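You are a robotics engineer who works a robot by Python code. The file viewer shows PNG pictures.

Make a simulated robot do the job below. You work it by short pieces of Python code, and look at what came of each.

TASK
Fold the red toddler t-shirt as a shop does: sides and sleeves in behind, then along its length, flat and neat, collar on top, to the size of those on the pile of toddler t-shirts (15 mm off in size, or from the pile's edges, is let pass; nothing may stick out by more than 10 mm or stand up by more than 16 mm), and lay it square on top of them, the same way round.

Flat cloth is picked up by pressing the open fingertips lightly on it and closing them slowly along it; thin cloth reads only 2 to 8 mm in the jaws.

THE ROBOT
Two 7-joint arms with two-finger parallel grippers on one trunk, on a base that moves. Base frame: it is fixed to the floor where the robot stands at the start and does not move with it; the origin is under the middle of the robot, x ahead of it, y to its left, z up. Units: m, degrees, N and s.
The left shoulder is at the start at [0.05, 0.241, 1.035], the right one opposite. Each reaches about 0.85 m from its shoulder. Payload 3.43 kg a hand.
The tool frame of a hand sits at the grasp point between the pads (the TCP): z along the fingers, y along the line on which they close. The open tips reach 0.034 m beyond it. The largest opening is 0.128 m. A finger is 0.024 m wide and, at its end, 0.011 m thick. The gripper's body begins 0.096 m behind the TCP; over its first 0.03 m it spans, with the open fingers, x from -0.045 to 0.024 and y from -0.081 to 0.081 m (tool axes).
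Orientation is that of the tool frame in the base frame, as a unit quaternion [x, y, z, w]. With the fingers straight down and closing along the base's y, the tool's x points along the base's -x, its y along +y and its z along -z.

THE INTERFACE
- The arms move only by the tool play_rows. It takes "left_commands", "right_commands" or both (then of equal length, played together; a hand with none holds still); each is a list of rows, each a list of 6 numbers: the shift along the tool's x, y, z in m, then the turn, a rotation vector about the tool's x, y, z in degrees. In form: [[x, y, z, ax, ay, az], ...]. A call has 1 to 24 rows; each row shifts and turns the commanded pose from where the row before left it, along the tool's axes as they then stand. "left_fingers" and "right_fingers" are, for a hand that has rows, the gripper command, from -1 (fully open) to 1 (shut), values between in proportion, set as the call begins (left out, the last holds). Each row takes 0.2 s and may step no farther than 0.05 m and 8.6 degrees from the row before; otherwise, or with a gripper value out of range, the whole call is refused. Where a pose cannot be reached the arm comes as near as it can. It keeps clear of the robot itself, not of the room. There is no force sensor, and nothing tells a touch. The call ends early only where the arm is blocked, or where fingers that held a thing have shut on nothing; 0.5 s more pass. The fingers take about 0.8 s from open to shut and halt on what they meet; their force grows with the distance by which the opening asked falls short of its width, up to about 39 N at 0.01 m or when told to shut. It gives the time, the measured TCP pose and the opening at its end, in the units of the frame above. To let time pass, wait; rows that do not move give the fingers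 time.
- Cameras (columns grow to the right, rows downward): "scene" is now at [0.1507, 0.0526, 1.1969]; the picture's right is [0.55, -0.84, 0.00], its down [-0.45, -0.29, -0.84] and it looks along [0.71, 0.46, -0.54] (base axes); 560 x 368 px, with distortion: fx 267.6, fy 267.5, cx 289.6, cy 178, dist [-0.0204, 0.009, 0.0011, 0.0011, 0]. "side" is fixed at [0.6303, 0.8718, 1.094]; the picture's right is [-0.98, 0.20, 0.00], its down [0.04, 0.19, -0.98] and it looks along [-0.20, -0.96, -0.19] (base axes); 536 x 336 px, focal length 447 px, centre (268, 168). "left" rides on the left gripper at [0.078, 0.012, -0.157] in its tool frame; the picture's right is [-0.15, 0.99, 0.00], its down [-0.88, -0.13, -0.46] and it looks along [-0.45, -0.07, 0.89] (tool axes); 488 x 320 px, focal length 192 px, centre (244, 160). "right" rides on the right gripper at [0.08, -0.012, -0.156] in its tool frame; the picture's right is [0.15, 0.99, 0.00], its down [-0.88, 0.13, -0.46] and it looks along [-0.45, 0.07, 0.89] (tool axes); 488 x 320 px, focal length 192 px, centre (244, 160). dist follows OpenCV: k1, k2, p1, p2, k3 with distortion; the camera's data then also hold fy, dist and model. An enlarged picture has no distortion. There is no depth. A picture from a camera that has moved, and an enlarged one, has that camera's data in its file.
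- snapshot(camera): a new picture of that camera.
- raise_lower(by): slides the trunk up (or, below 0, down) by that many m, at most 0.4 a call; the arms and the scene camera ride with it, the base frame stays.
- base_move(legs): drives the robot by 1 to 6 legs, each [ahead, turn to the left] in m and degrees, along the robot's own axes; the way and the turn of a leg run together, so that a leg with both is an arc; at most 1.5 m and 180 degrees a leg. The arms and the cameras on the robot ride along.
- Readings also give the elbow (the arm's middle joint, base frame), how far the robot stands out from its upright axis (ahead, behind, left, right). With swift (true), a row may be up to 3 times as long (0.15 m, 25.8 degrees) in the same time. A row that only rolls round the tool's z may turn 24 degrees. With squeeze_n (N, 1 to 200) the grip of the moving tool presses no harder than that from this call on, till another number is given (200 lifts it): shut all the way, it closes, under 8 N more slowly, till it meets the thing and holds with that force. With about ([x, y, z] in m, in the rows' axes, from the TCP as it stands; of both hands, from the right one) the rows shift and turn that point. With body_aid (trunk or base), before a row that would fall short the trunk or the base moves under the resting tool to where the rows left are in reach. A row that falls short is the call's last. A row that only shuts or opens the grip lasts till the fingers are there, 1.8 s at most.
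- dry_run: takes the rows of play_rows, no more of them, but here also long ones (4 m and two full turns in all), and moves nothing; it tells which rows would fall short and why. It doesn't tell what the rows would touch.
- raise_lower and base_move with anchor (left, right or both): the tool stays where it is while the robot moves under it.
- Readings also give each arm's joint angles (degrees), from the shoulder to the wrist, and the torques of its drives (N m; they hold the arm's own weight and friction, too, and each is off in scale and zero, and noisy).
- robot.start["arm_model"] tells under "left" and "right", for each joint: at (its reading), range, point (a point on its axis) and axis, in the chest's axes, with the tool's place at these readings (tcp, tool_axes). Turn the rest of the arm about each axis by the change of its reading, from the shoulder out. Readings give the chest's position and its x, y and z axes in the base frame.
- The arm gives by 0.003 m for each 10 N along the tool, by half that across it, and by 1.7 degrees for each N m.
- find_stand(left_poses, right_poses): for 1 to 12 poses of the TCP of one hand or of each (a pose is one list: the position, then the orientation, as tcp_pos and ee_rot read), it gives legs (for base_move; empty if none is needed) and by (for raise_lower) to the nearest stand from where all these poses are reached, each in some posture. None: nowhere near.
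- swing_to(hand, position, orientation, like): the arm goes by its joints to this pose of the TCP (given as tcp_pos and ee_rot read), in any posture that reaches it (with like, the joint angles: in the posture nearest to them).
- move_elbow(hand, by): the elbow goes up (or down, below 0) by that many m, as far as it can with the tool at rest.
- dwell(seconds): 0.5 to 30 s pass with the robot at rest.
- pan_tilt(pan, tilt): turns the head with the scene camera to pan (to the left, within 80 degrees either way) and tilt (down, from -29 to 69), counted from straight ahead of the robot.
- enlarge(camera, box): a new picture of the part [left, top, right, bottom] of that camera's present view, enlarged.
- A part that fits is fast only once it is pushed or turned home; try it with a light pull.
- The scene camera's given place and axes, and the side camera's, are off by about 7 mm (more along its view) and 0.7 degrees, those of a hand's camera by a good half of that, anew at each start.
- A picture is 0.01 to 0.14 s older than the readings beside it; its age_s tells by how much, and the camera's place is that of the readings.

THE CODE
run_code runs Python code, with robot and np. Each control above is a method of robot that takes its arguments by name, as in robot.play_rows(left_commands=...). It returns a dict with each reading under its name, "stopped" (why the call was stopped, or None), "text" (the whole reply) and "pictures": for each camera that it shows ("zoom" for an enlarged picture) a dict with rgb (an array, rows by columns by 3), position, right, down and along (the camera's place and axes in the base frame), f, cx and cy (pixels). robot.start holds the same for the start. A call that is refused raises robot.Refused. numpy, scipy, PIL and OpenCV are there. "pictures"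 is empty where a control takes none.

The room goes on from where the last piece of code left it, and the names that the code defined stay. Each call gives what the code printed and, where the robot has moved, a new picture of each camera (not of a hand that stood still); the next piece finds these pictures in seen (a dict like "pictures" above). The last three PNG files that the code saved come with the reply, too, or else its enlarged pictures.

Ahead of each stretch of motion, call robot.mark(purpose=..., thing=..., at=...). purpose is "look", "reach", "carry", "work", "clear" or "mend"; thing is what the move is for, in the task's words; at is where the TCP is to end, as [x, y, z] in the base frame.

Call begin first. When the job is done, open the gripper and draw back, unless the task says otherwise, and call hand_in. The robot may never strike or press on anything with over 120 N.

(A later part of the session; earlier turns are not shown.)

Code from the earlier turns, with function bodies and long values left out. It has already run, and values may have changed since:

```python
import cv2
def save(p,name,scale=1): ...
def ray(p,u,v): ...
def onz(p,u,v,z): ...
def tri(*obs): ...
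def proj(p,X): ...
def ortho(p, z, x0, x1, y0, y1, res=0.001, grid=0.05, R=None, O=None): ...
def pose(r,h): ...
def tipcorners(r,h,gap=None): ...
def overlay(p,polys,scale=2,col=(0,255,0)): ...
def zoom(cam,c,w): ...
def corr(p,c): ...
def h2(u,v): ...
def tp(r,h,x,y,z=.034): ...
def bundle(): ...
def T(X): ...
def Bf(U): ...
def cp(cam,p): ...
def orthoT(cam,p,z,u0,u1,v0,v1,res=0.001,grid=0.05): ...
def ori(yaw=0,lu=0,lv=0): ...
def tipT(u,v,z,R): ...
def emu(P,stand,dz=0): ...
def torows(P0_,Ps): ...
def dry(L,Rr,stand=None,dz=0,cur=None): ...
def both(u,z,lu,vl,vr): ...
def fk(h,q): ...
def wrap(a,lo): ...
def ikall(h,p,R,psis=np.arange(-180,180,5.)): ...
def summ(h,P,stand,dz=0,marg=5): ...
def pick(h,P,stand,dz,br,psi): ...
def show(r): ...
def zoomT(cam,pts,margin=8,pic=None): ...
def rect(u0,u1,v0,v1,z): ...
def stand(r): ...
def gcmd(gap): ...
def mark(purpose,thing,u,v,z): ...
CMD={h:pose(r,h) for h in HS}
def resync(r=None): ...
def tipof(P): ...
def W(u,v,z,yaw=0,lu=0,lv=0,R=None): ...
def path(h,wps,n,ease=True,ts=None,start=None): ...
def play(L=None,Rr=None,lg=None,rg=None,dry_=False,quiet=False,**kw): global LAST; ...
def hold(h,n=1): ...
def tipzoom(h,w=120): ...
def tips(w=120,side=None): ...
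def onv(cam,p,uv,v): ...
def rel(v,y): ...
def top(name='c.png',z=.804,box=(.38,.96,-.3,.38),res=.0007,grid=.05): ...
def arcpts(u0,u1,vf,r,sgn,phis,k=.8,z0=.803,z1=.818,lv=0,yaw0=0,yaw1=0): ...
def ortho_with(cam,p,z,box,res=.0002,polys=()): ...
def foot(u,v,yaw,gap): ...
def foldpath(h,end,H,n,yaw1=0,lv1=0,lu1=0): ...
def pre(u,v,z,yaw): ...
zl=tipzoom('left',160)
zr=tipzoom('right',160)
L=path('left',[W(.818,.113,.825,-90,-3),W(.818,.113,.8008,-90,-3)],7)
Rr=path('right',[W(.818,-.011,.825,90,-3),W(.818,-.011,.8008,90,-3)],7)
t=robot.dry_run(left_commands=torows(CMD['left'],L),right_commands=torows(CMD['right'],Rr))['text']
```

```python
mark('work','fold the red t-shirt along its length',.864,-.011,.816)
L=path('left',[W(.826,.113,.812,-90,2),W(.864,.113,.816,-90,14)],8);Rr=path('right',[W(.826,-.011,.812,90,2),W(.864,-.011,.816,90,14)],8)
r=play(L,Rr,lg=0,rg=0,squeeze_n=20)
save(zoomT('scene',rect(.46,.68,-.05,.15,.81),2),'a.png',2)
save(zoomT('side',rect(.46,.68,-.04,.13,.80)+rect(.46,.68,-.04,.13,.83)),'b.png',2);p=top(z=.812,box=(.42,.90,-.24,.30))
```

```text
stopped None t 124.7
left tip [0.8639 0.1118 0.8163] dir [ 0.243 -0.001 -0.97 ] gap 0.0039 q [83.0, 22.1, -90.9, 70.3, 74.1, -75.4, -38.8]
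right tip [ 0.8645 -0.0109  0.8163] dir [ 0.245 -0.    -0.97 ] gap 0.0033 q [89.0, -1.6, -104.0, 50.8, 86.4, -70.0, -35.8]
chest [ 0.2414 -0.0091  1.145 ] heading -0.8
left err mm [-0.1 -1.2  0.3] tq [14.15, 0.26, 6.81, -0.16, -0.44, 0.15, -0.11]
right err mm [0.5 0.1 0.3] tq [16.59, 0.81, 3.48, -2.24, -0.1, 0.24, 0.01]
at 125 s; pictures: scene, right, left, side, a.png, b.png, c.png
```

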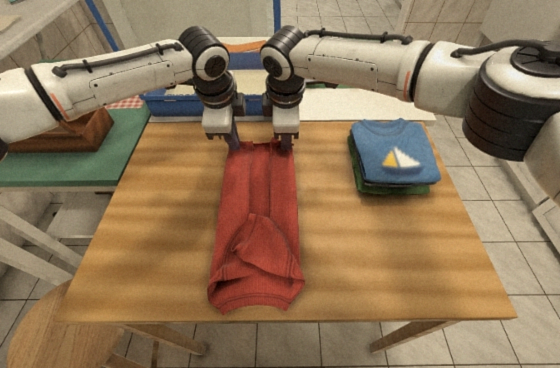

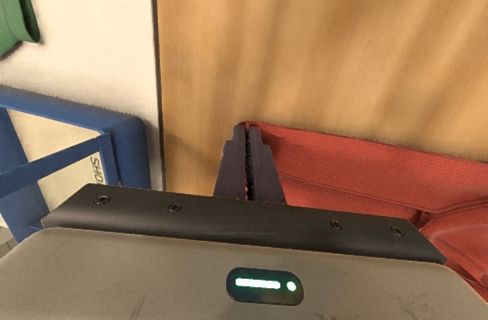

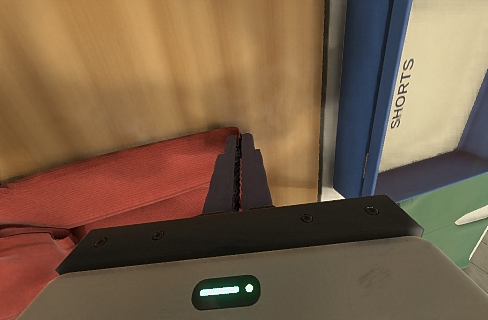

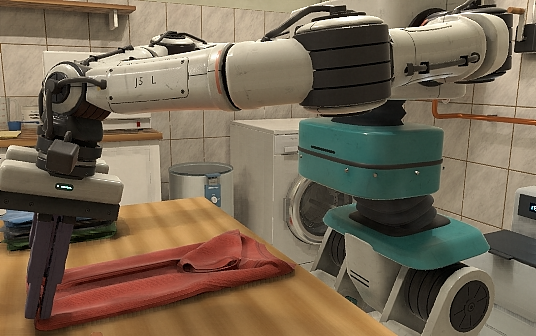

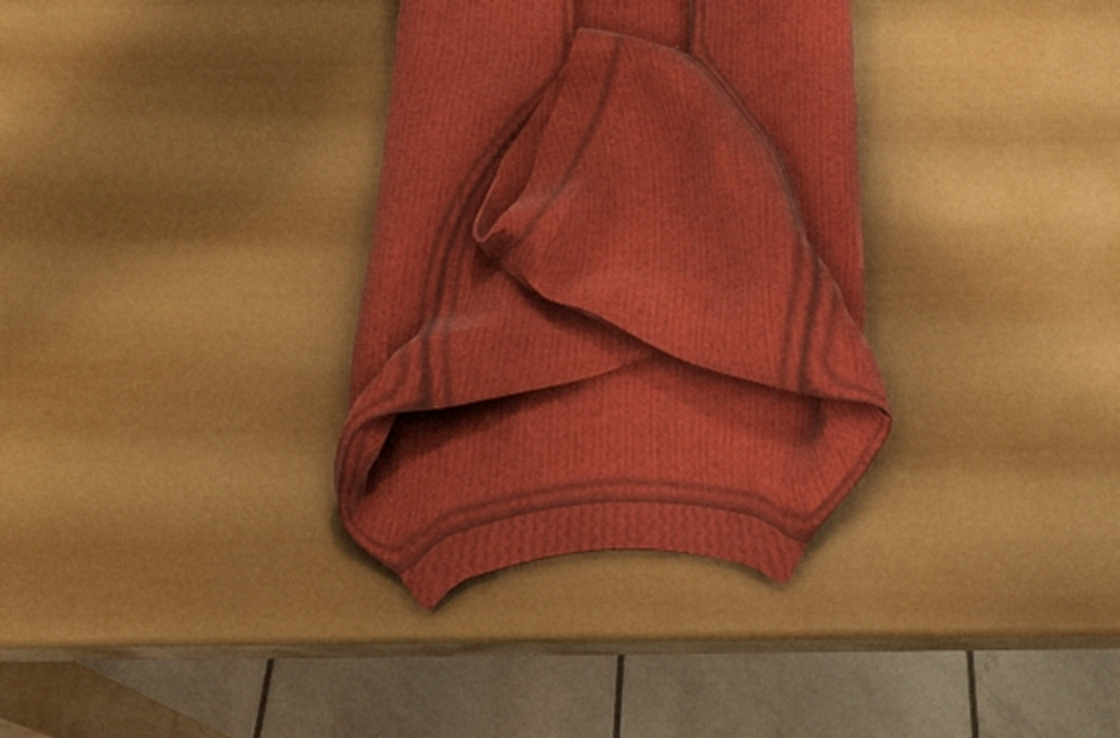

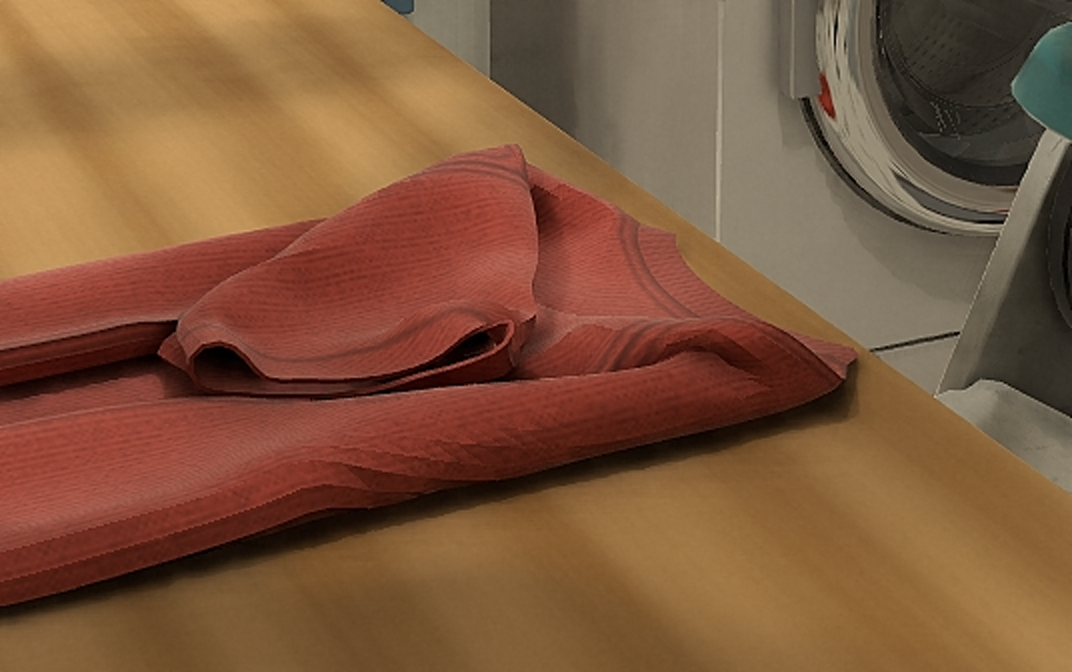

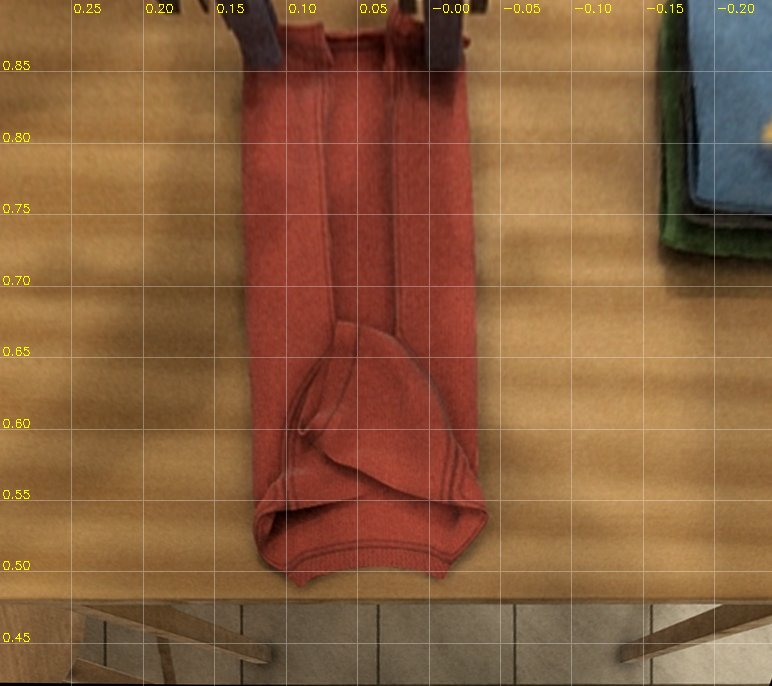

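```python
sa=zoomT('scene',rect(.46,.68,-.05,.15,.81),2);sb=zoomT('side',rect(.46,.68,-.04,.13,.80)+rect(.46,.68,-.04,.13,.83))
# refit the side camera on fingertip and collar points seen so far
A_,C_=cp('scene',sa),cp('side',sb)
for n,q1,q2 in [('Rpeak',(890,412),(520,145)),('hornR',(786,584),(676,234)),('hornL',(430,609),(857,351)),('Rseam',(803,393),(527,183)),('sleevetip',(478,238),(514,321)),('sleevelo',(579,28),(200,346)),('Lpeak',(343,440),(745,318)),('Lseam',(440,408),(660,318)),('mid',(660,350),(537,240))]:
    X,e=tri((A_,*h2(*q1)),(C_,*h2(*q2)));print(n,T(X),np.round(e,4))
zr=zoomT('right',rect(.48,.68,-.05,.14,.81),2);zl=zoomT('left',rect(.48,.68,-.05,.14,.81),2)
save(np.hstack([zl['rgb'],zr['rgb']]),'a.png')
```

```text
Rpeak [ 0.5353 -0.0401  0.8288] [0.0005 0.0005]
hornR [ 0.4957 -0.0099  0.8034] [0. 0.]
hornL [0.4902 0.0911 0.8032] [0.0001 0.0001]
Rseam [ 0.5428 -0.0153  0.8254] [0.0003 0.0003]
sleevetip [0.5899 0.0857 0.8281] [0.0001 0.0001]
sleevelo [0.6661 0.0609 0.826 ] [0.0004 0.0004]
Lpeak [0.533  0.1146 0.8289] [0.0042 0.0042]
Lseam [0.5446 0.0897 0.8213] [0.0047 0.0047]
mid [0.557  0.0271 0.8241] [0.0011 0.0011]
at 125 s; pictures: a.png
```

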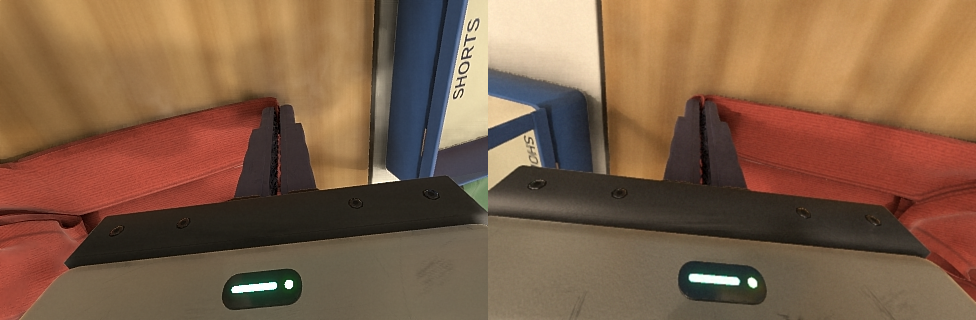

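```python
mark('work','fold the red t-shirt along its length',.532,-.020,.84)
L=path('left',[W(.832,.112,.862,-90,20),W(.775,.109,.908,-90,32)],10);Rr=path('right',[W(.832,-.012,.862,90,20),W(.777,-.015,.908,90,32)],10)
r=play(L,Rr,quiet=True)
save(zoomT('side',rect(.46,.85,-.04,.13,.80)+rect(.46,.8,-.04,.13,.91)),'b.png',2);p=top(z=.812,box=(.42,.90,-.24,.30))
```

```text
at 128 s; pictures: scene, right, left, side, b.png, c.png
```

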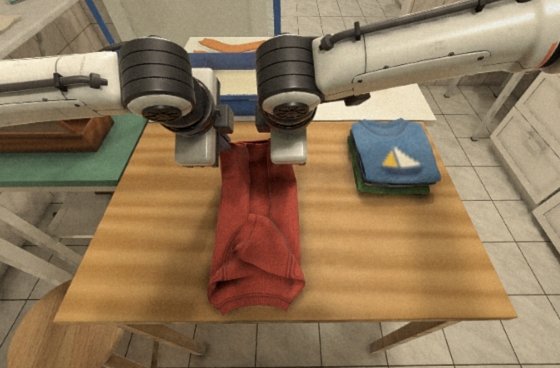

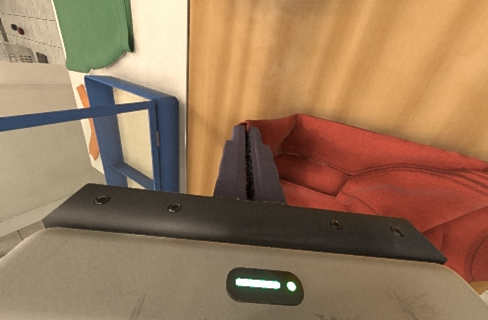

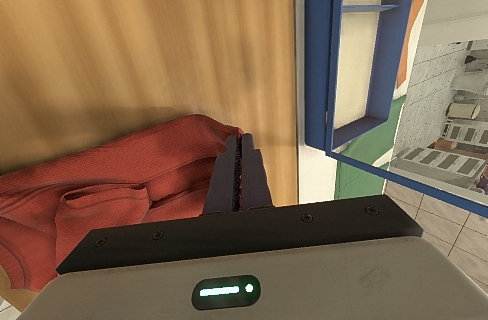

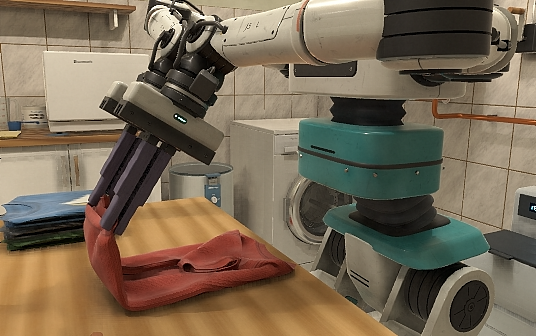

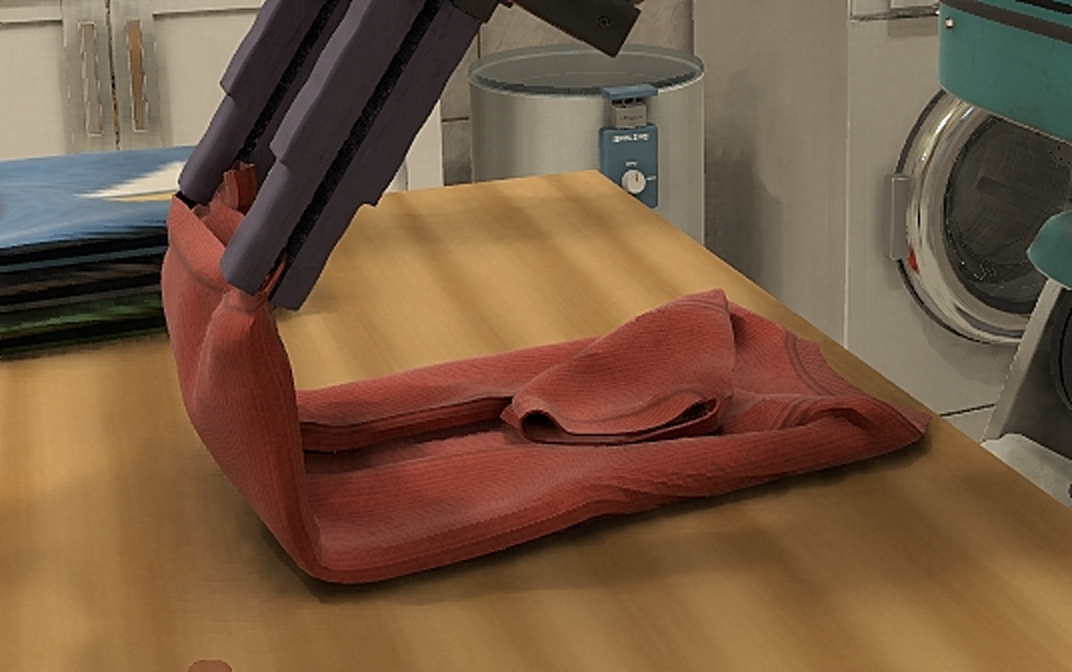

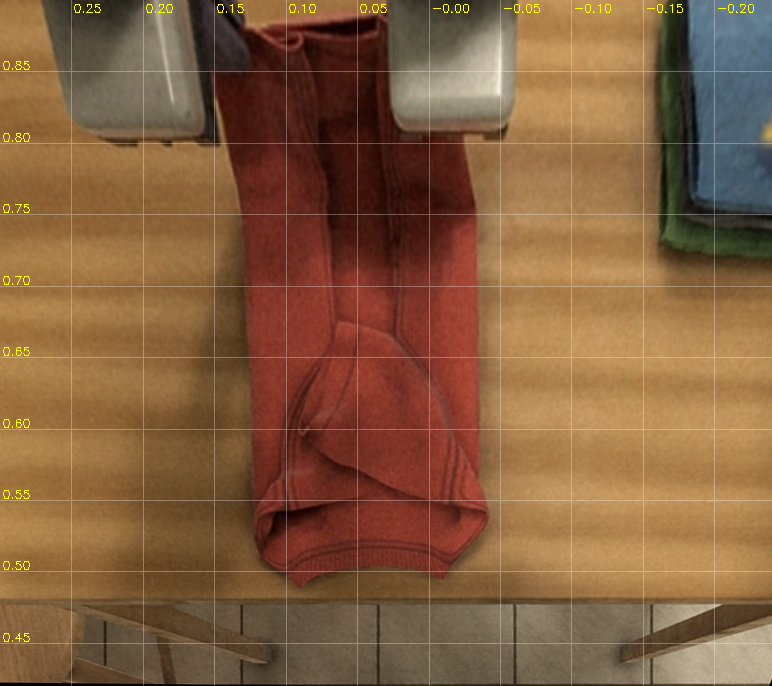

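```python
r=robot.base_move(legs=[[-0.205,0]]);LAST=r;resync();show(r)
save(zoomT('side',rect(.46,.75,-.04,.13,.80)+rect(.46,.75,-.04,.13,.91)),'b.png',2);p=top(z=.812,box=(.42,.90,-.24,.30))
```

```text
stopped None t 129.4
left tip [0.5684 0.1128 0.9082] dir [ 0.53  -0.003 -0.848] gap 0.0039 q [90.2, 37.4, -91.8, 115.7, 57.8, -82.7, -8.4]
right tip [ 0.5715 -0.0099  0.9081] dir [ 0.528  0.002 -0.849] gap 0.0033 q [104.6, 11.8, -107.2, 100.7, 68.7, -73.4, 3.6]
chest [ 0.0353 -0.0066  1.1452] heading -0.6
at 129 s; pictures: scene, right, left, side, b.png, c.png
```

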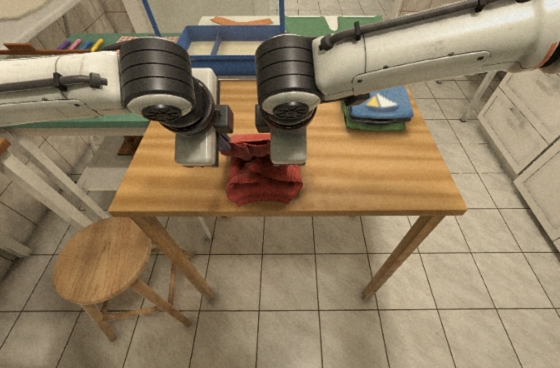

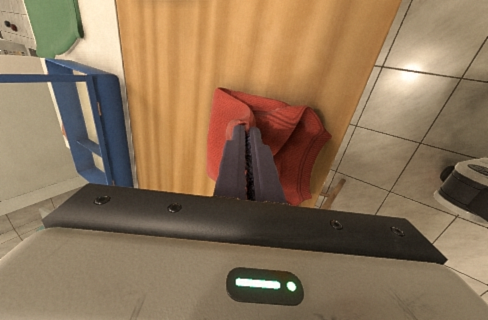

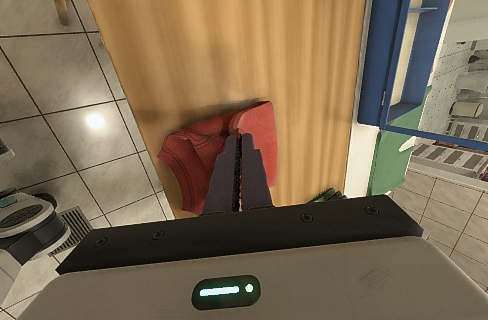

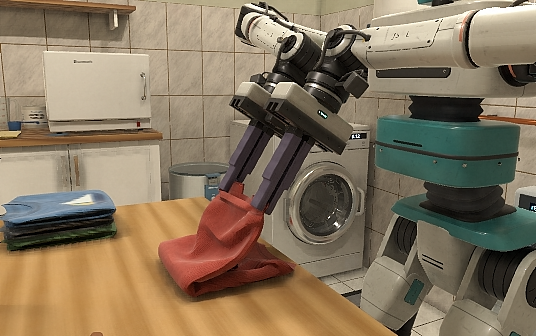

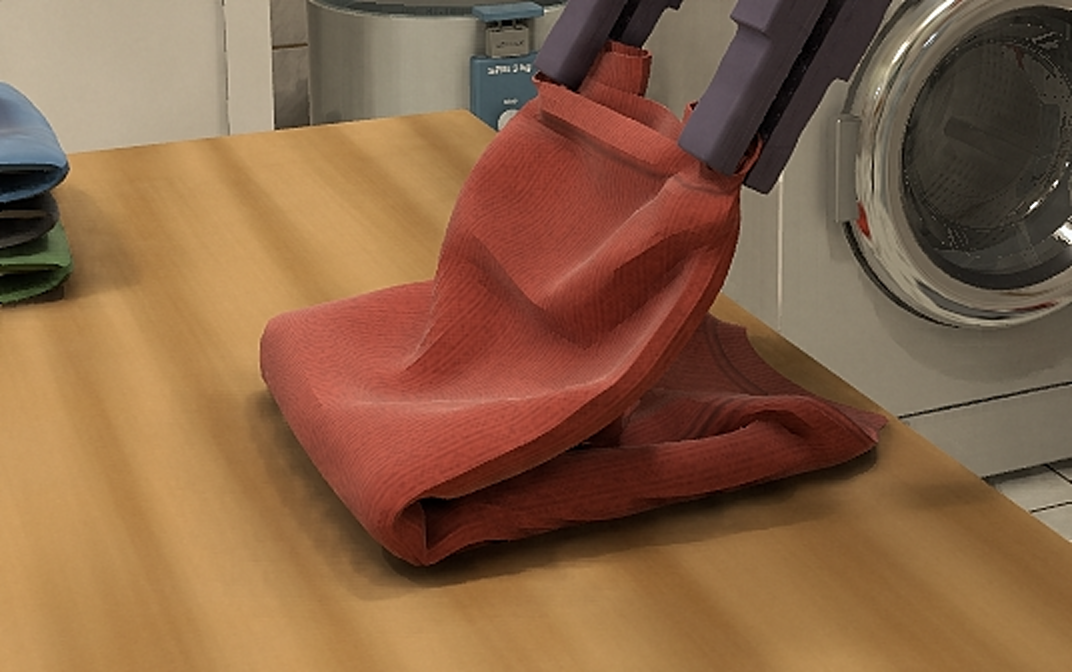

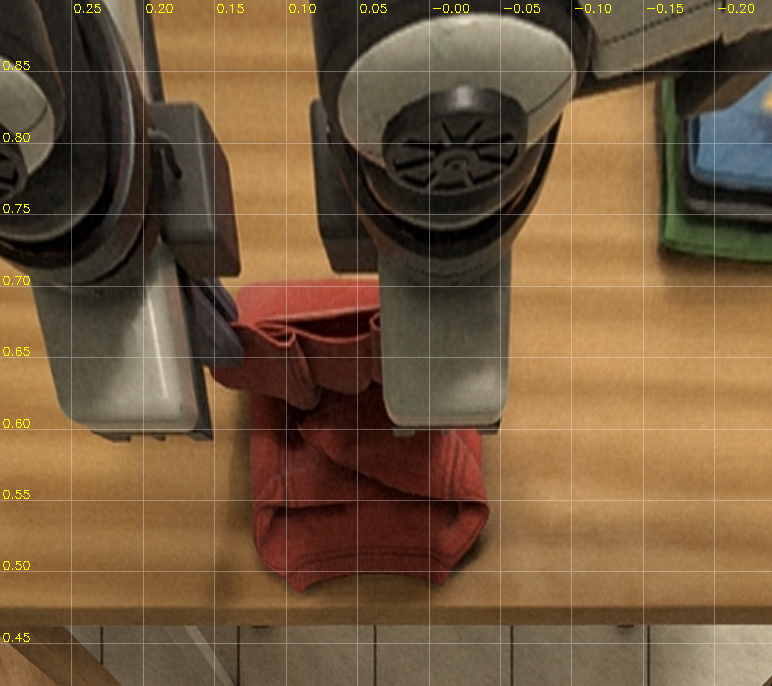

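```python
mark('work','fold the red t-shirt along its length',.530,-.020,.834)
L=path('left',[W(.540,.108,.882,-90,44),W(.525,.104,.834,-90,58)],10);Rr=path('right',[W(.545,-.016,.882,90,44),W(.530,-.020,.834,90,58)],10)
play(L,Rr,dry_=True)
r=play(L,Rr)
box=(.45,.74,-.08,.17)
zl=zoomT('left',rect(*box,.82),0);zr=zoomT('right',rect(*box,.82),0)
save(np.hstack([orthoT('left',zl,.82,*box,res=.0005,grid=.02),orthoT('right',zr,.82,*box,res=.0005,grid=.02)]),'a.png')
save(zoomT('side',rect(.46,.72,-.04,.13,.80)+rect(.46,.72,-.04,.13,.85)),'b.png',2);save(zoomT('scene',rect(*box,.82),0),'c.png',2)
```

```text
left max step 0.0157 4.1
right max step 0.0156 4.1
every row is in reach
stopped None t 132.4
left tip [0.5251 0.1038 0.8331] dir [ 0.845 -0.002 -0.534] gap 0.0039 q [73.9, 33.8, -112.7, 129.3, 3.1, -92.7, 19.2]
right tip [ 0.53   -0.0202  0.8334] dir [ 0.847  0.    -0.532] gap 0.0033 q [93.1, 2.5, -126.9, 115.9, 25.8, -90.8, 42.0]
chest [ 0.0351 -0.0065  1.1443] heading -0.6
left err mm [ 0.1 -0.2 -0.9] tq [9.08, -0.71, 5.69, 1.37, -1.38, -0.38, -0.14]
right err mm [ 0.  -0.2 -0.6] tq [11.85, 1.34, 3.87, -1.18, -0.47, -0.61, -0.11]
at 132 s; pictures: scene, right, left, side, a.png, b.png, c.png
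```

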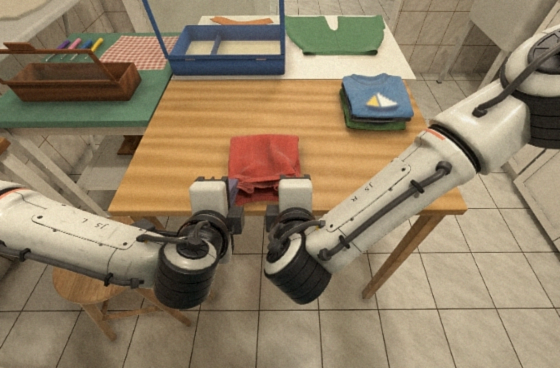

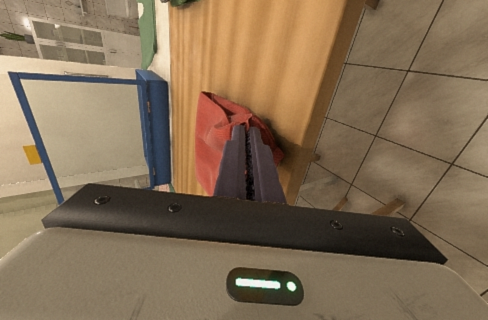

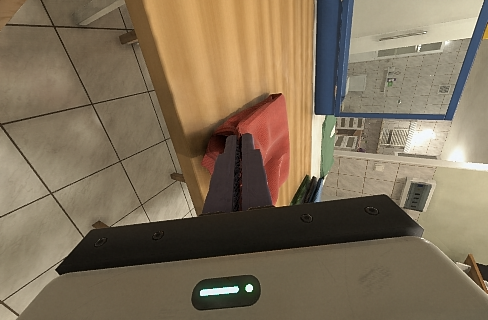

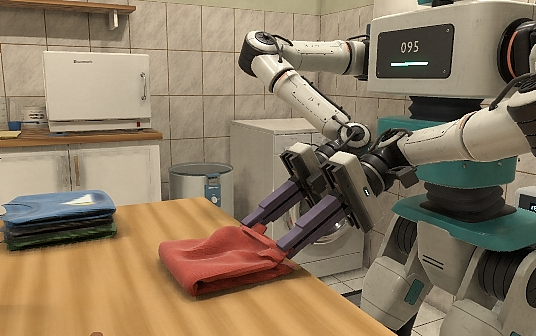

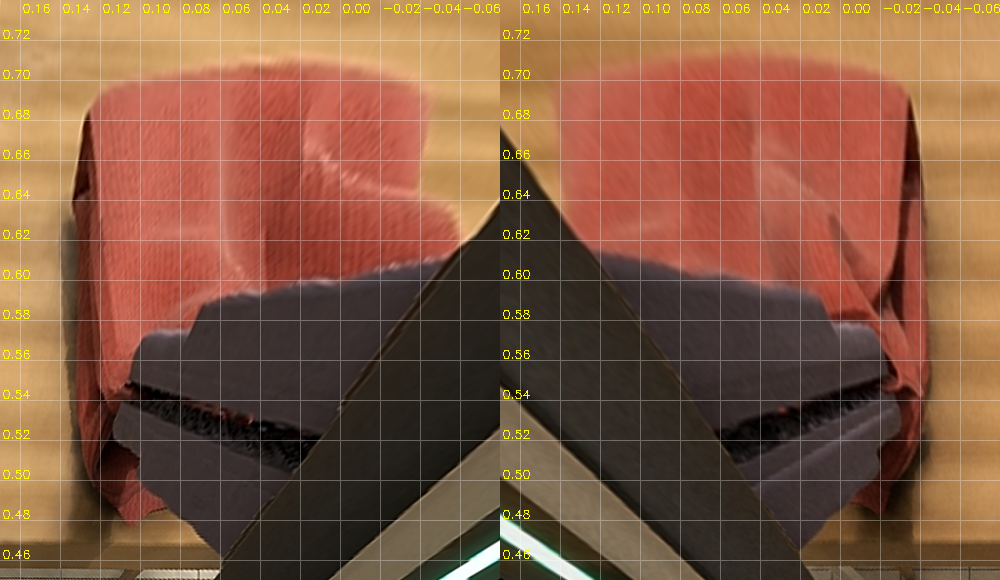

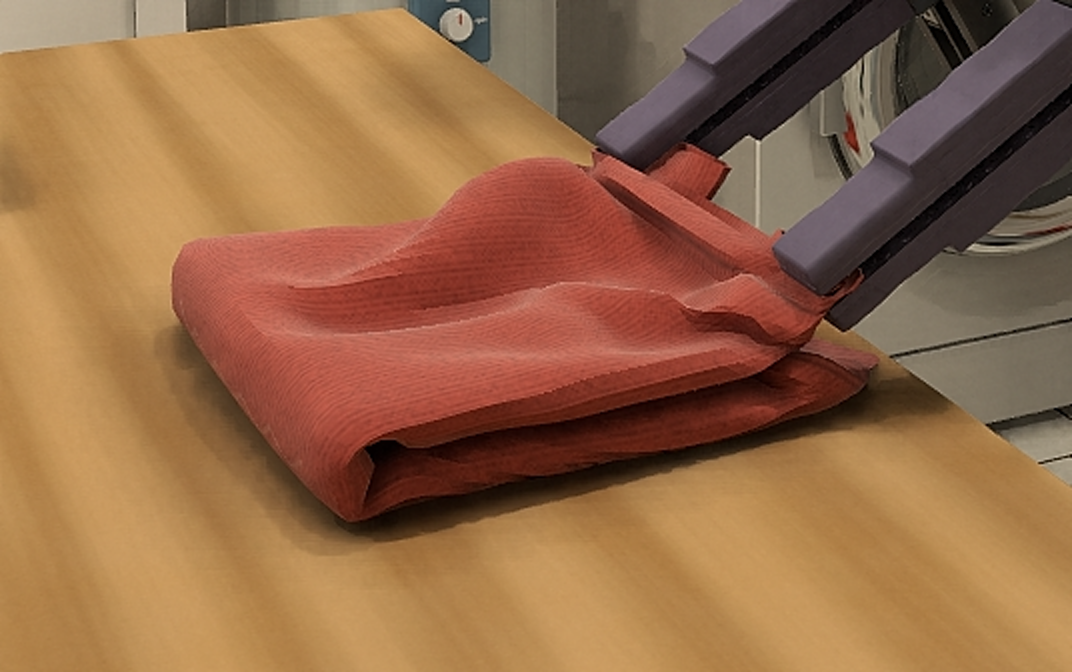

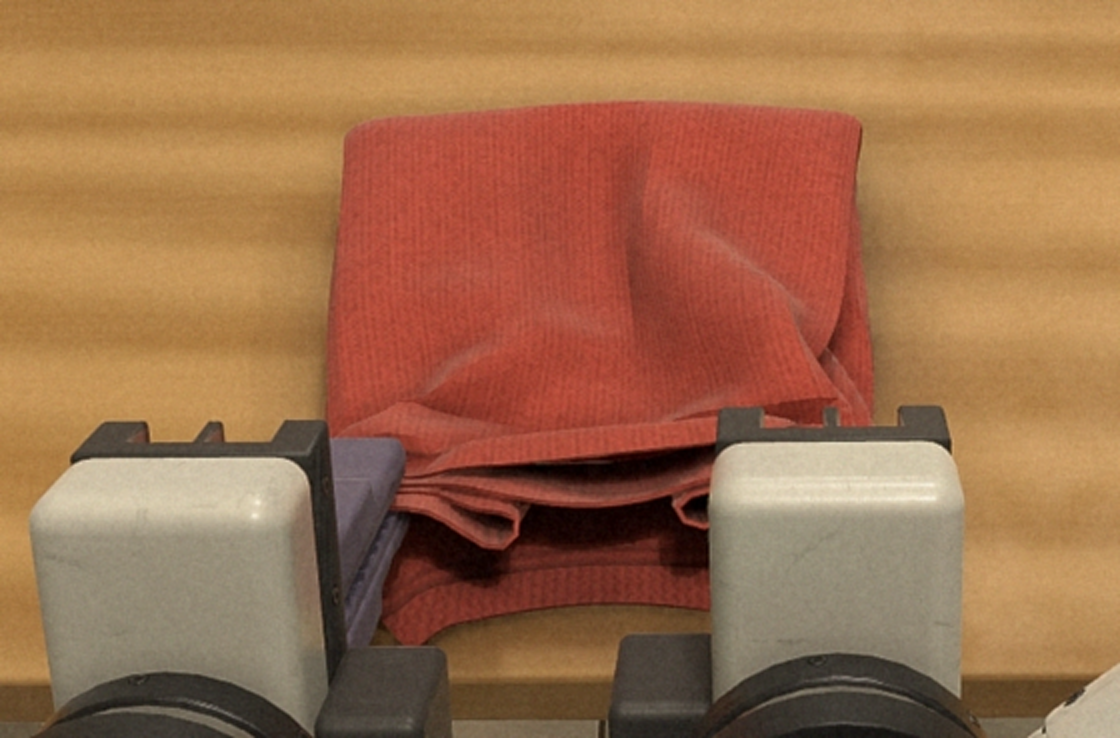

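```python
sb=zoomT('side',rect(.46,.72,-.04,.13,.80)+rect(.46,.72,-.04,.13,.85));sa=zoomT('scene',rect(*box,.82),0)
A_,C_=cp('scene',sa),cp('side',sb)
print('fold L bottom',onv('side',sb,h2(352,520),.128),'fold L top',onv('side',sb,h2(368,445),.128))
print('fold R ext',onv('side',sb,h2(173,290),-.025),'top',onv('side',sb,h2(190,242),-.025))
print('hump',onv('side',sb,h2(535,158),0.0),onv('side',sb,h2(535,158),0.02))
for n,q1,q2 in [('hornL',(408,648),(877,364)),('flapL',(500,548),(782,233)),('flapR',(690,524),(727,172)),('cornerL',(345,135),(365,448)),('cornerR',(862,122),(188,243))]:
    X,e=tri((A_,*h2(*q1)),(C_,*h2(*q2)));print(n,T(X),np.round(e,4))
save(zoomT('left',rect(.48,.7,.1,.13,.82),6),'a.png',2);save(zoomT('right',rect(.48,.7,-.04,0,.82),6),'b.png',2)
```

```text
fold L bottom [0.6727 0.128  0.8059] fold L top [0.6678 0.128  0.8262]
fold R ext [ 0.6837 -0.025   0.8173] top [ 0.6777 -0.025   0.8325]
hump [0.569  0.     0.8524] [0.5769 0.02   0.8596]
hornL [0.4915 0.0933 0.8017] [0.0005 0.0005]
flapL [0.5057 0.0631 0.8352] [0.0043 0.0043]
flapR [0.5046 0.014  0.8421] [0.0005 0.0005]
cornerL [0.6694 0.1302 0.8267] [0.0002 0.0002]
cornerR [ 0.6753 -0.0368  0.8274] [0.0005 0.0005]
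at 132 s; pictures: a.png, b.png
```

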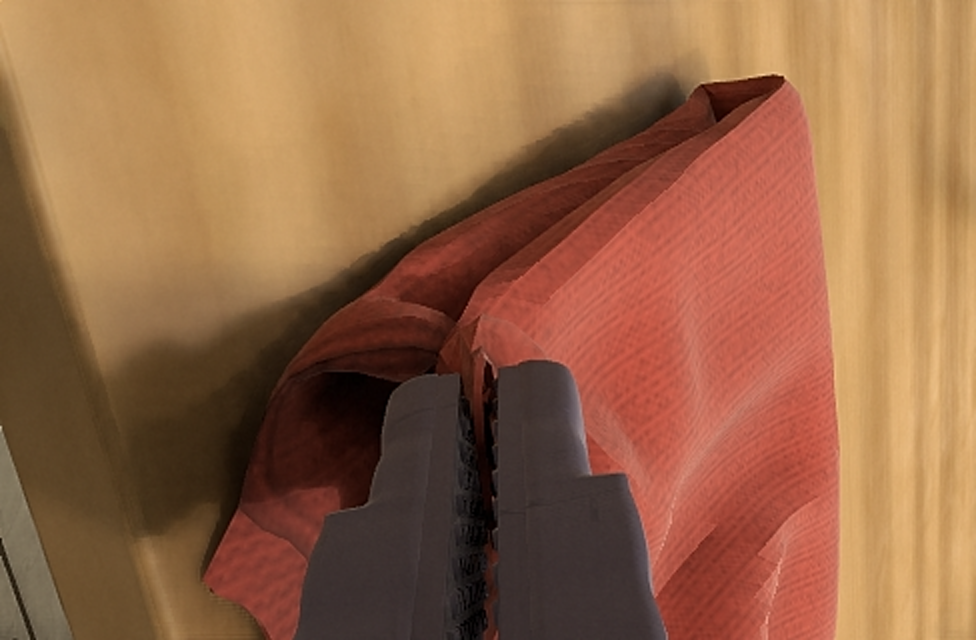

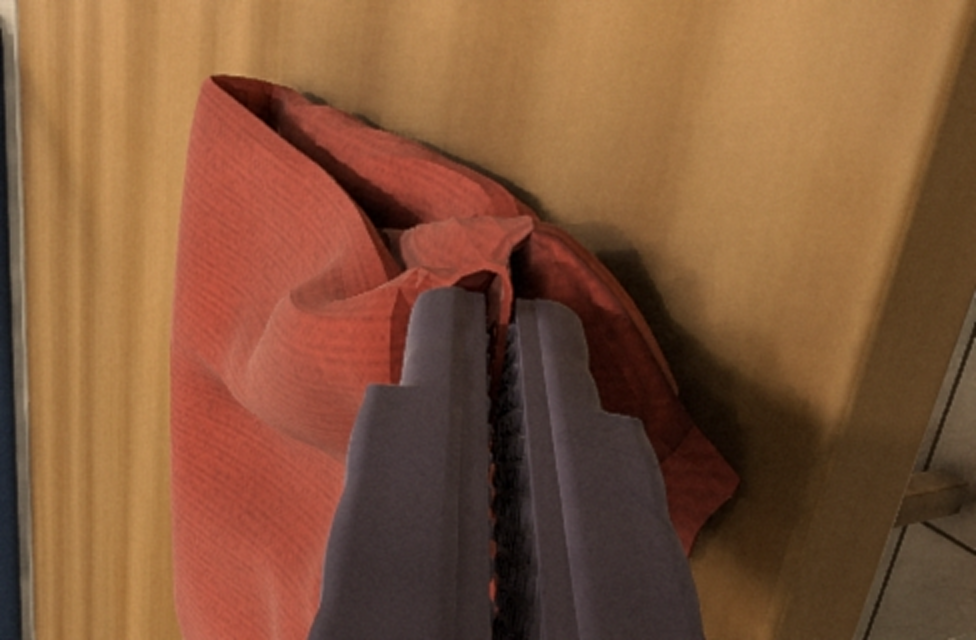

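```python
L=path('left',[W(.516,.105,.832,-90,60)],3);Rr=path('right',[W(.521,-.021,.832,90,60)],3)
r=play(L,Rr,quiet=True)
mark('clear','hem of the red t-shirt',.485,-.021,.865)
L=[tipT(u,.105,z,ori(-90,l)) for u,z,l in[(.516,.834,60),(.515,.836,60),(.511,.837,59),(.503,.838,57),(.494,.842,54),(.486,.852,50),(.482,.865,46)]]
Rr=[tipT(u+.004,-.021,z,ori(90,l)) for u,z,l in[(.516,.834,60),(.515,.836,60),(.511,.837,59),(.503,.838,57),(.494,.842,54),(.486,.852,50),(.482,.865,46)]]
play(L,Rr,dry_=True)
r=play(L,Rr,lg=.018,rg=.018)
sb=zoomT('side',rect(.46,.72,-.04,.13,.80)+rect(.46,.72,-.04,.13,.85));sa=zoomT('scene',rect(*box,.82),0)
save(sb,'b.png',2);save(sa,'c.png',2)
save(np.hstack([zoomT('left',rect(.48,.7,.1,.13,.82),6)['rgb'],zoomT('right',rect(.48,.7,-.04,0,.82),6)['rgb']]),'a.png')
```

```text
left max step 0.015 4.0
right max step 0.015 4.0
every row is in reach
stopped None t 135.3
left tip [0.4825 0.1053 0.8644] dir [ 0.72   0.002 -0.694] gap 0.018 q [78.3, 35.9, -102.4, 137.9, 24.7, -96.8, 14.6]
right tip [ 0.4857 -0.0209  0.8644] dir [ 0.722  0.004 -0.692] gap 0.0183 q [98.4, 7.5, -116.2, 124.1, 42.0, -89.0, 35.4]
chest [ 0.035  -0.0064  1.1454] heading -0.6
left err mm [ 0.5  0.3 -0.6] tq [8.68, -0.83, 5.55, 0.58, -1.18, -0.43, -0.07]
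right err mm [-0.3  0.1 -0.6] tq [10.75, 0.73, 3.92, -1.58, -0.46, -0.57, 0.0]
at 135 s; pictures: scene, right, left, side, b.png, c.png, a.png
```

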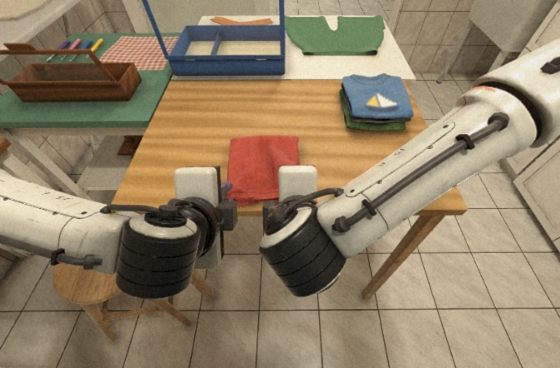

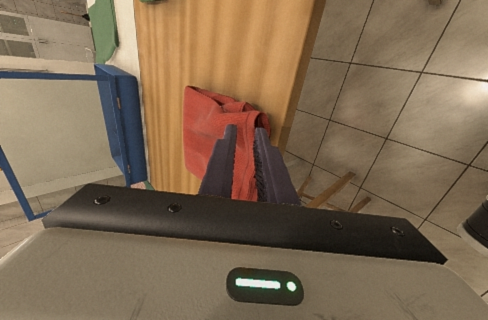

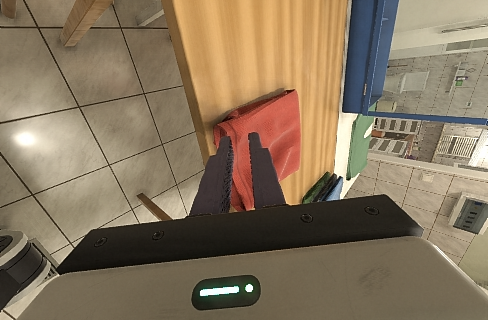

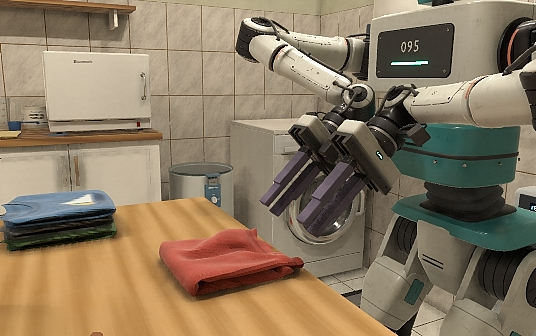

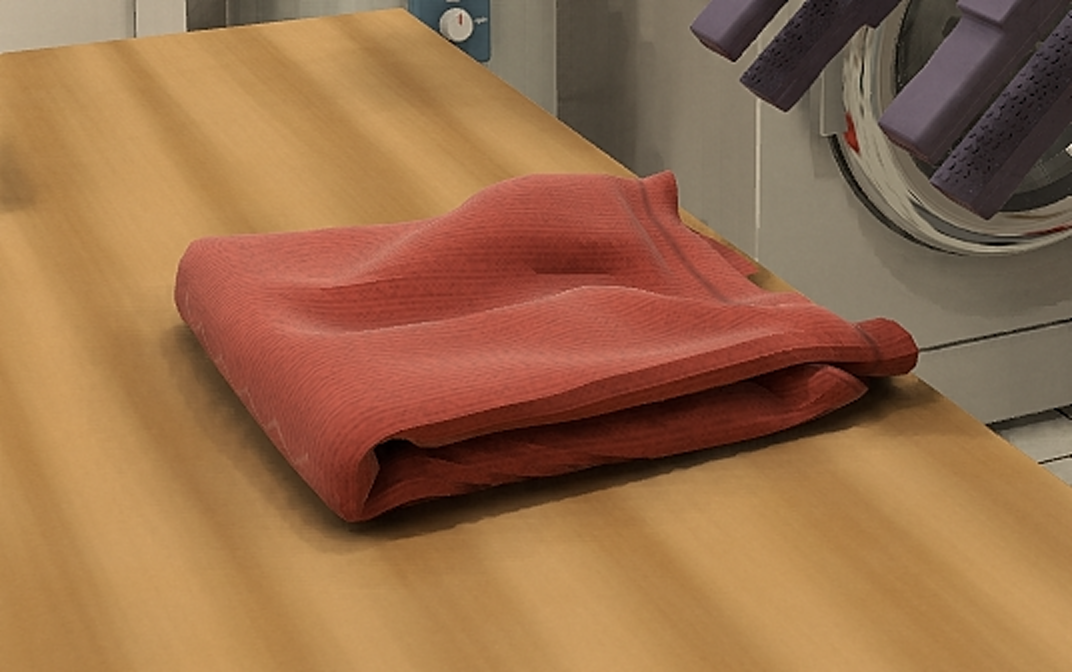

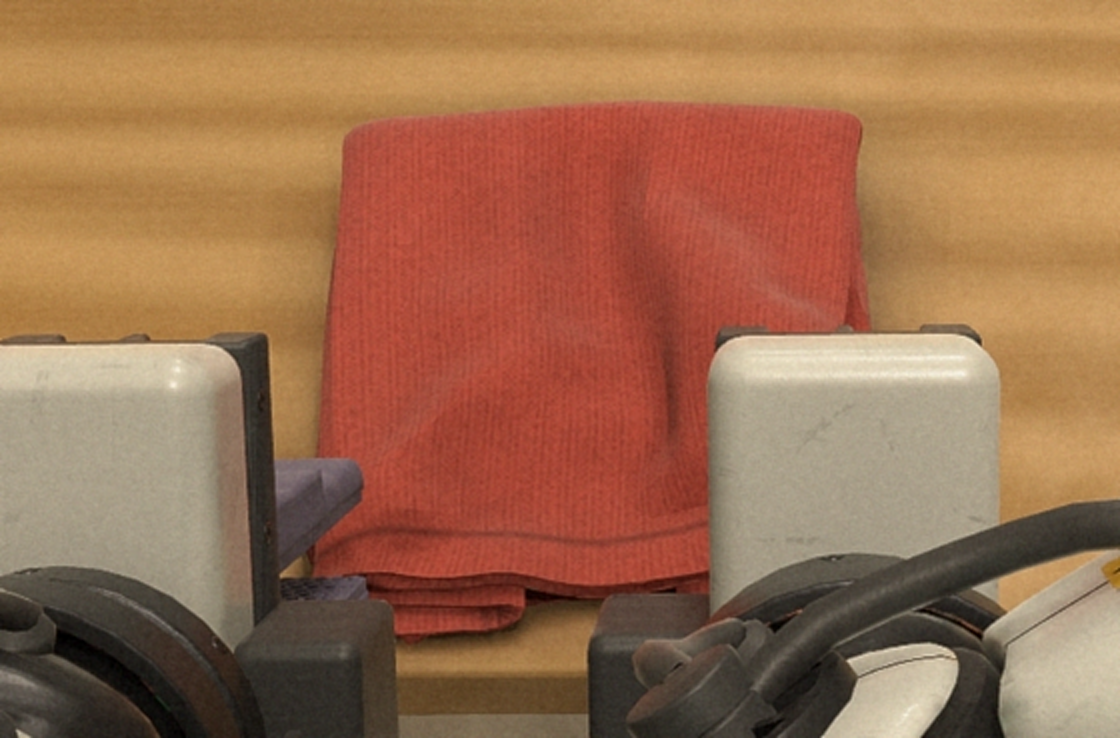

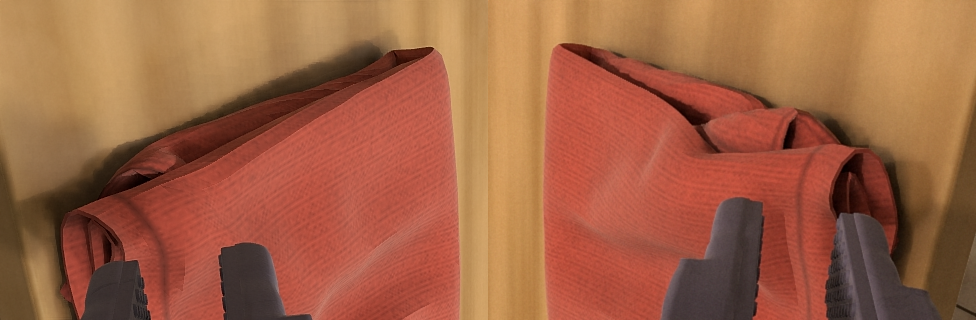

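```python
zr=zoomT('right',rect(.49,.66,-.04,0.02,.83),2);zl=zoomT('left',rect(.48,.62,.07,.13,.82),2)
save(zr,'a.png',2);save(zl,'b.png',2)
save(zoomT('side',rect(.47,.62,-.04,.13,.82)+rect(.47,.62,-.04,.13,.84),0),'c.png',2)
```

```text
at 135 s; pictures: a.png, b.png, c.png
```

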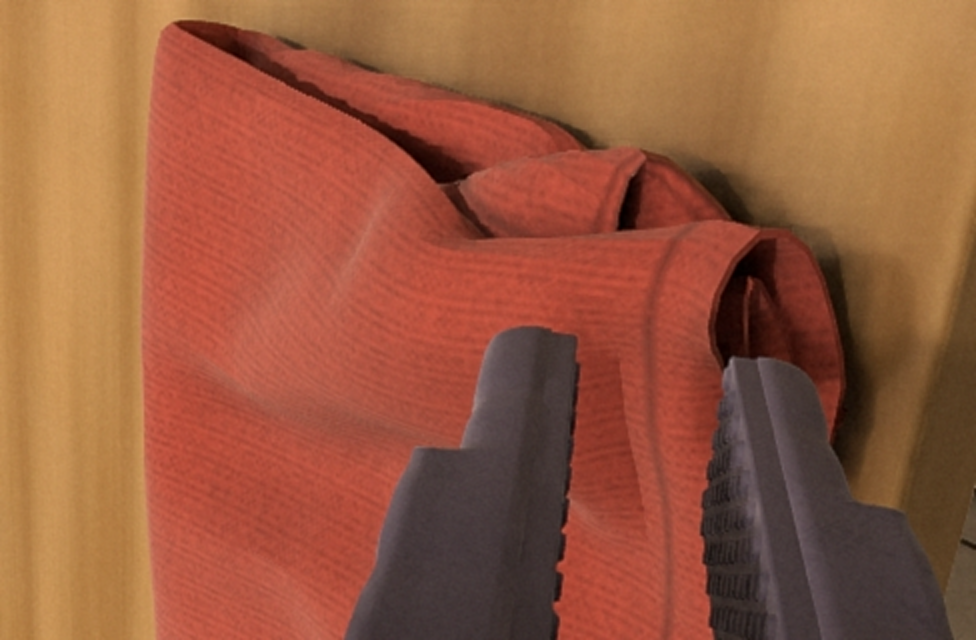

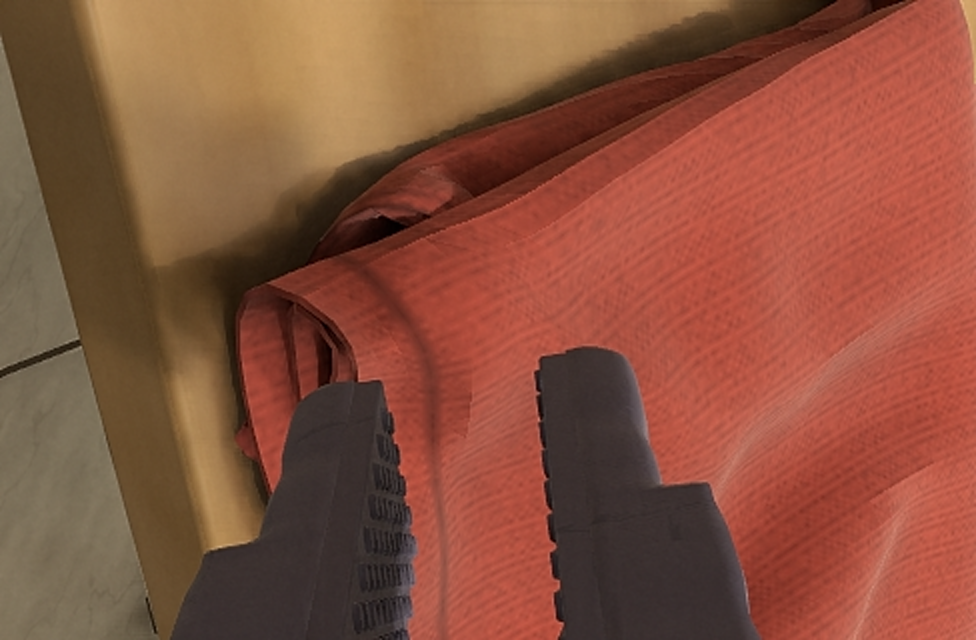

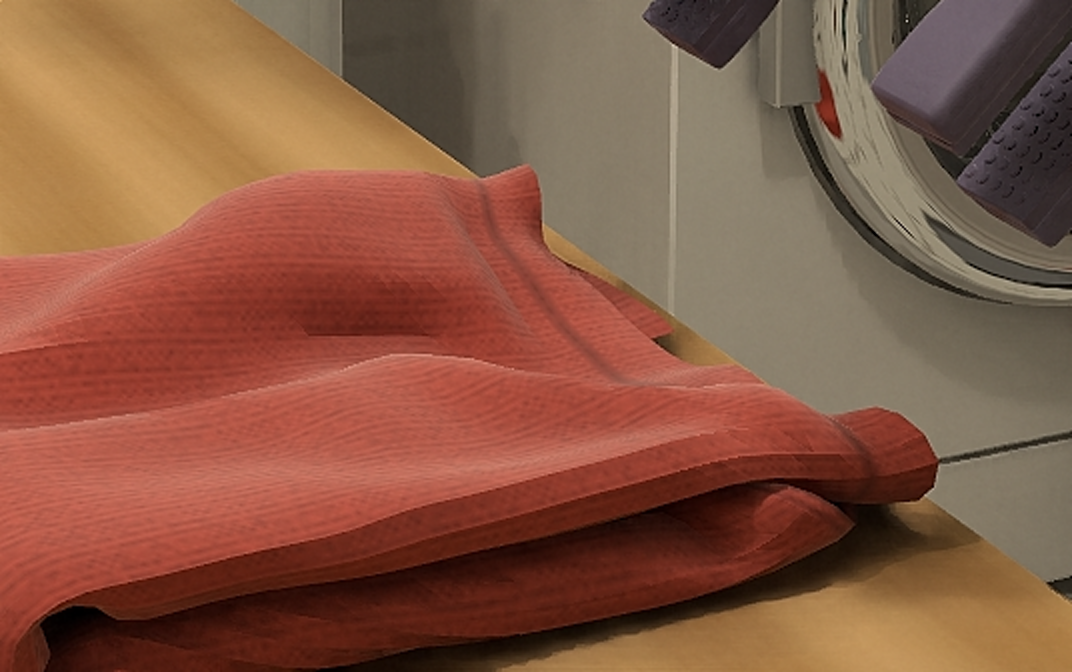

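```python
P=pose(LAST,'left')
cpts=[T(P[0]+P[1].apply([0.02,y,z])) for y in(-.1,.1) for z in(-.26,.04)]
zs=zoomT('side',cpts,2)
def toolortho(cam,p,P,x,res=.0004):
    ys=np.arange(.11,-.11,-res);zs_=np.arange(.05,-.28,-res);Y,Z=np.meshgrid(ys,zs_,indexing='ij')
    X=P[0]+P[1].apply(np.stack([np.full_like(Y,x),Y,Z],-1).reshape(-1,3))
    uv=proj(cp(cam,p),X).reshape(Y.shape+(2,)).astype(np.float32);im=cv2.remap(p['rgb'],uv[...,0],uv[...,1],cv2.INTER_CUBIC);ov=im.copy()
    for y in np.arange(-.1,.101,.02):
        k=int((.11-y)/res);cv2.line(ov,(0,k),(im.shape[1],k),(255,255,255),1);cv2.putText(im,'%.2f'%y,(2,k),0,.4,(255,255,0),1)
    for z in np.arange(-.26,.05,.02):
        k=int((.05-z)/res);cv2.line(ov,(k,0),(k,im.shape[0]),(255,255,255),1);cv2.putText(im,'%.2f'%z,(k,12),0,.35,(255,255,0),1)
    return cv2.addWeighted(im,.7,ov,.3,0)
save(toolortho('side',zs,P,.012),'a.png')
st,dz=stand(LAST)
for n,l,u,z in[('press',86,.70,.885),('dragged',86,.66,.885),('clampopen',70,.478,.80),('clamp',60,.478,.812)]:
    print(n,summ('left',tipT(u,.11,z,ori(-90,l)),st,dz),summ('right',tipT(u,-.012,z,ori(90,l)),st,dz))
```

```text
press q4= 96 W=[ 0.39  0.12 -0.24]  (0, 0):50..160 (0, 1):80..160* q4= 83 W=[ 0.4  -0.   -0.24]  (0, 0):50..160 (0, 1):100..160*
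dragged q4=104 W=[ 0.35  0.12 -0.24]  (0, 0):60..160 (0, 1):80..160* q4= 91 W=[ 0.36 -0.   -0.24]  (0, 0):50..160 (0, 1):90..160*
clampopen q4=126 W=[ 0.19  0.12 -0.25]  (0, 0):80..160 (0, 1):90..160* q4=112 W=[ 0.19 -0.   -0.25]  (0, 0):60..160* (0, 1):110..160*
clamp q4=133 W=[ 0.21  0.12 -0.2 ]  (0, 0):70..160 (0, 1):140..160 q4=118 W=[ 0.21 -0.   -0.2 ]  (0, 0):50..160 (0, 1):50..160*
at 135 s; pictures: a.png
```

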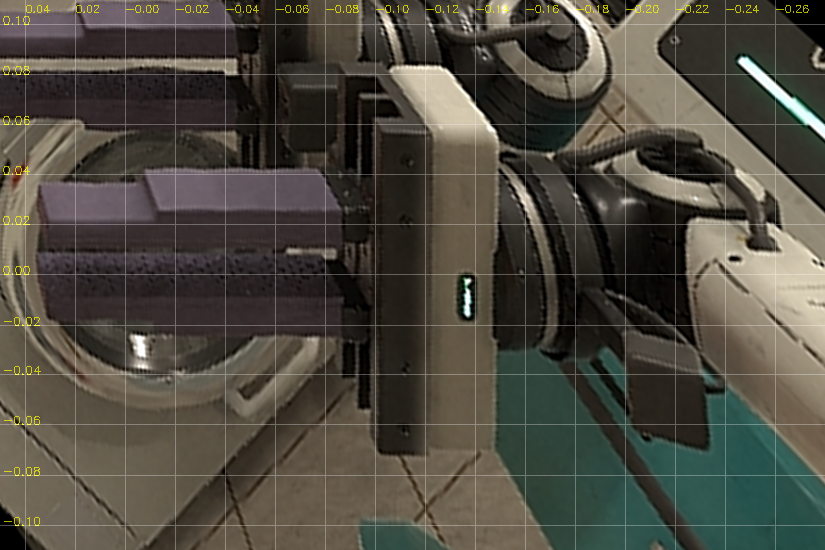

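```python
mark('work','press the folded red t-shirt flat',.65,-.012,.885)
L=path('left',[W(.51,.106,.925,-90,62),W(.60,.107,.955,-90,83),W(.648,.108,.935,-90,87)],14);Rr=path('right',[W(.513,-.014,.925,90,62),W(.603,-.008,.955,90,83),W(.652,-.005,.935,90,87)],14)
L+=path('left',[W(.648,.112,.886,-90,87)],8,start=L[-1]);Rr+=path('right',[W(.652,-.014,.886,90,87)],8,start=Rr[-1])
play(L,Rr,dry_=True)
```

```text
left max step 0.0225 5.1
right max step 0.0227 5.1
every row is in reach
at 135 s; pictures: scene, side
```

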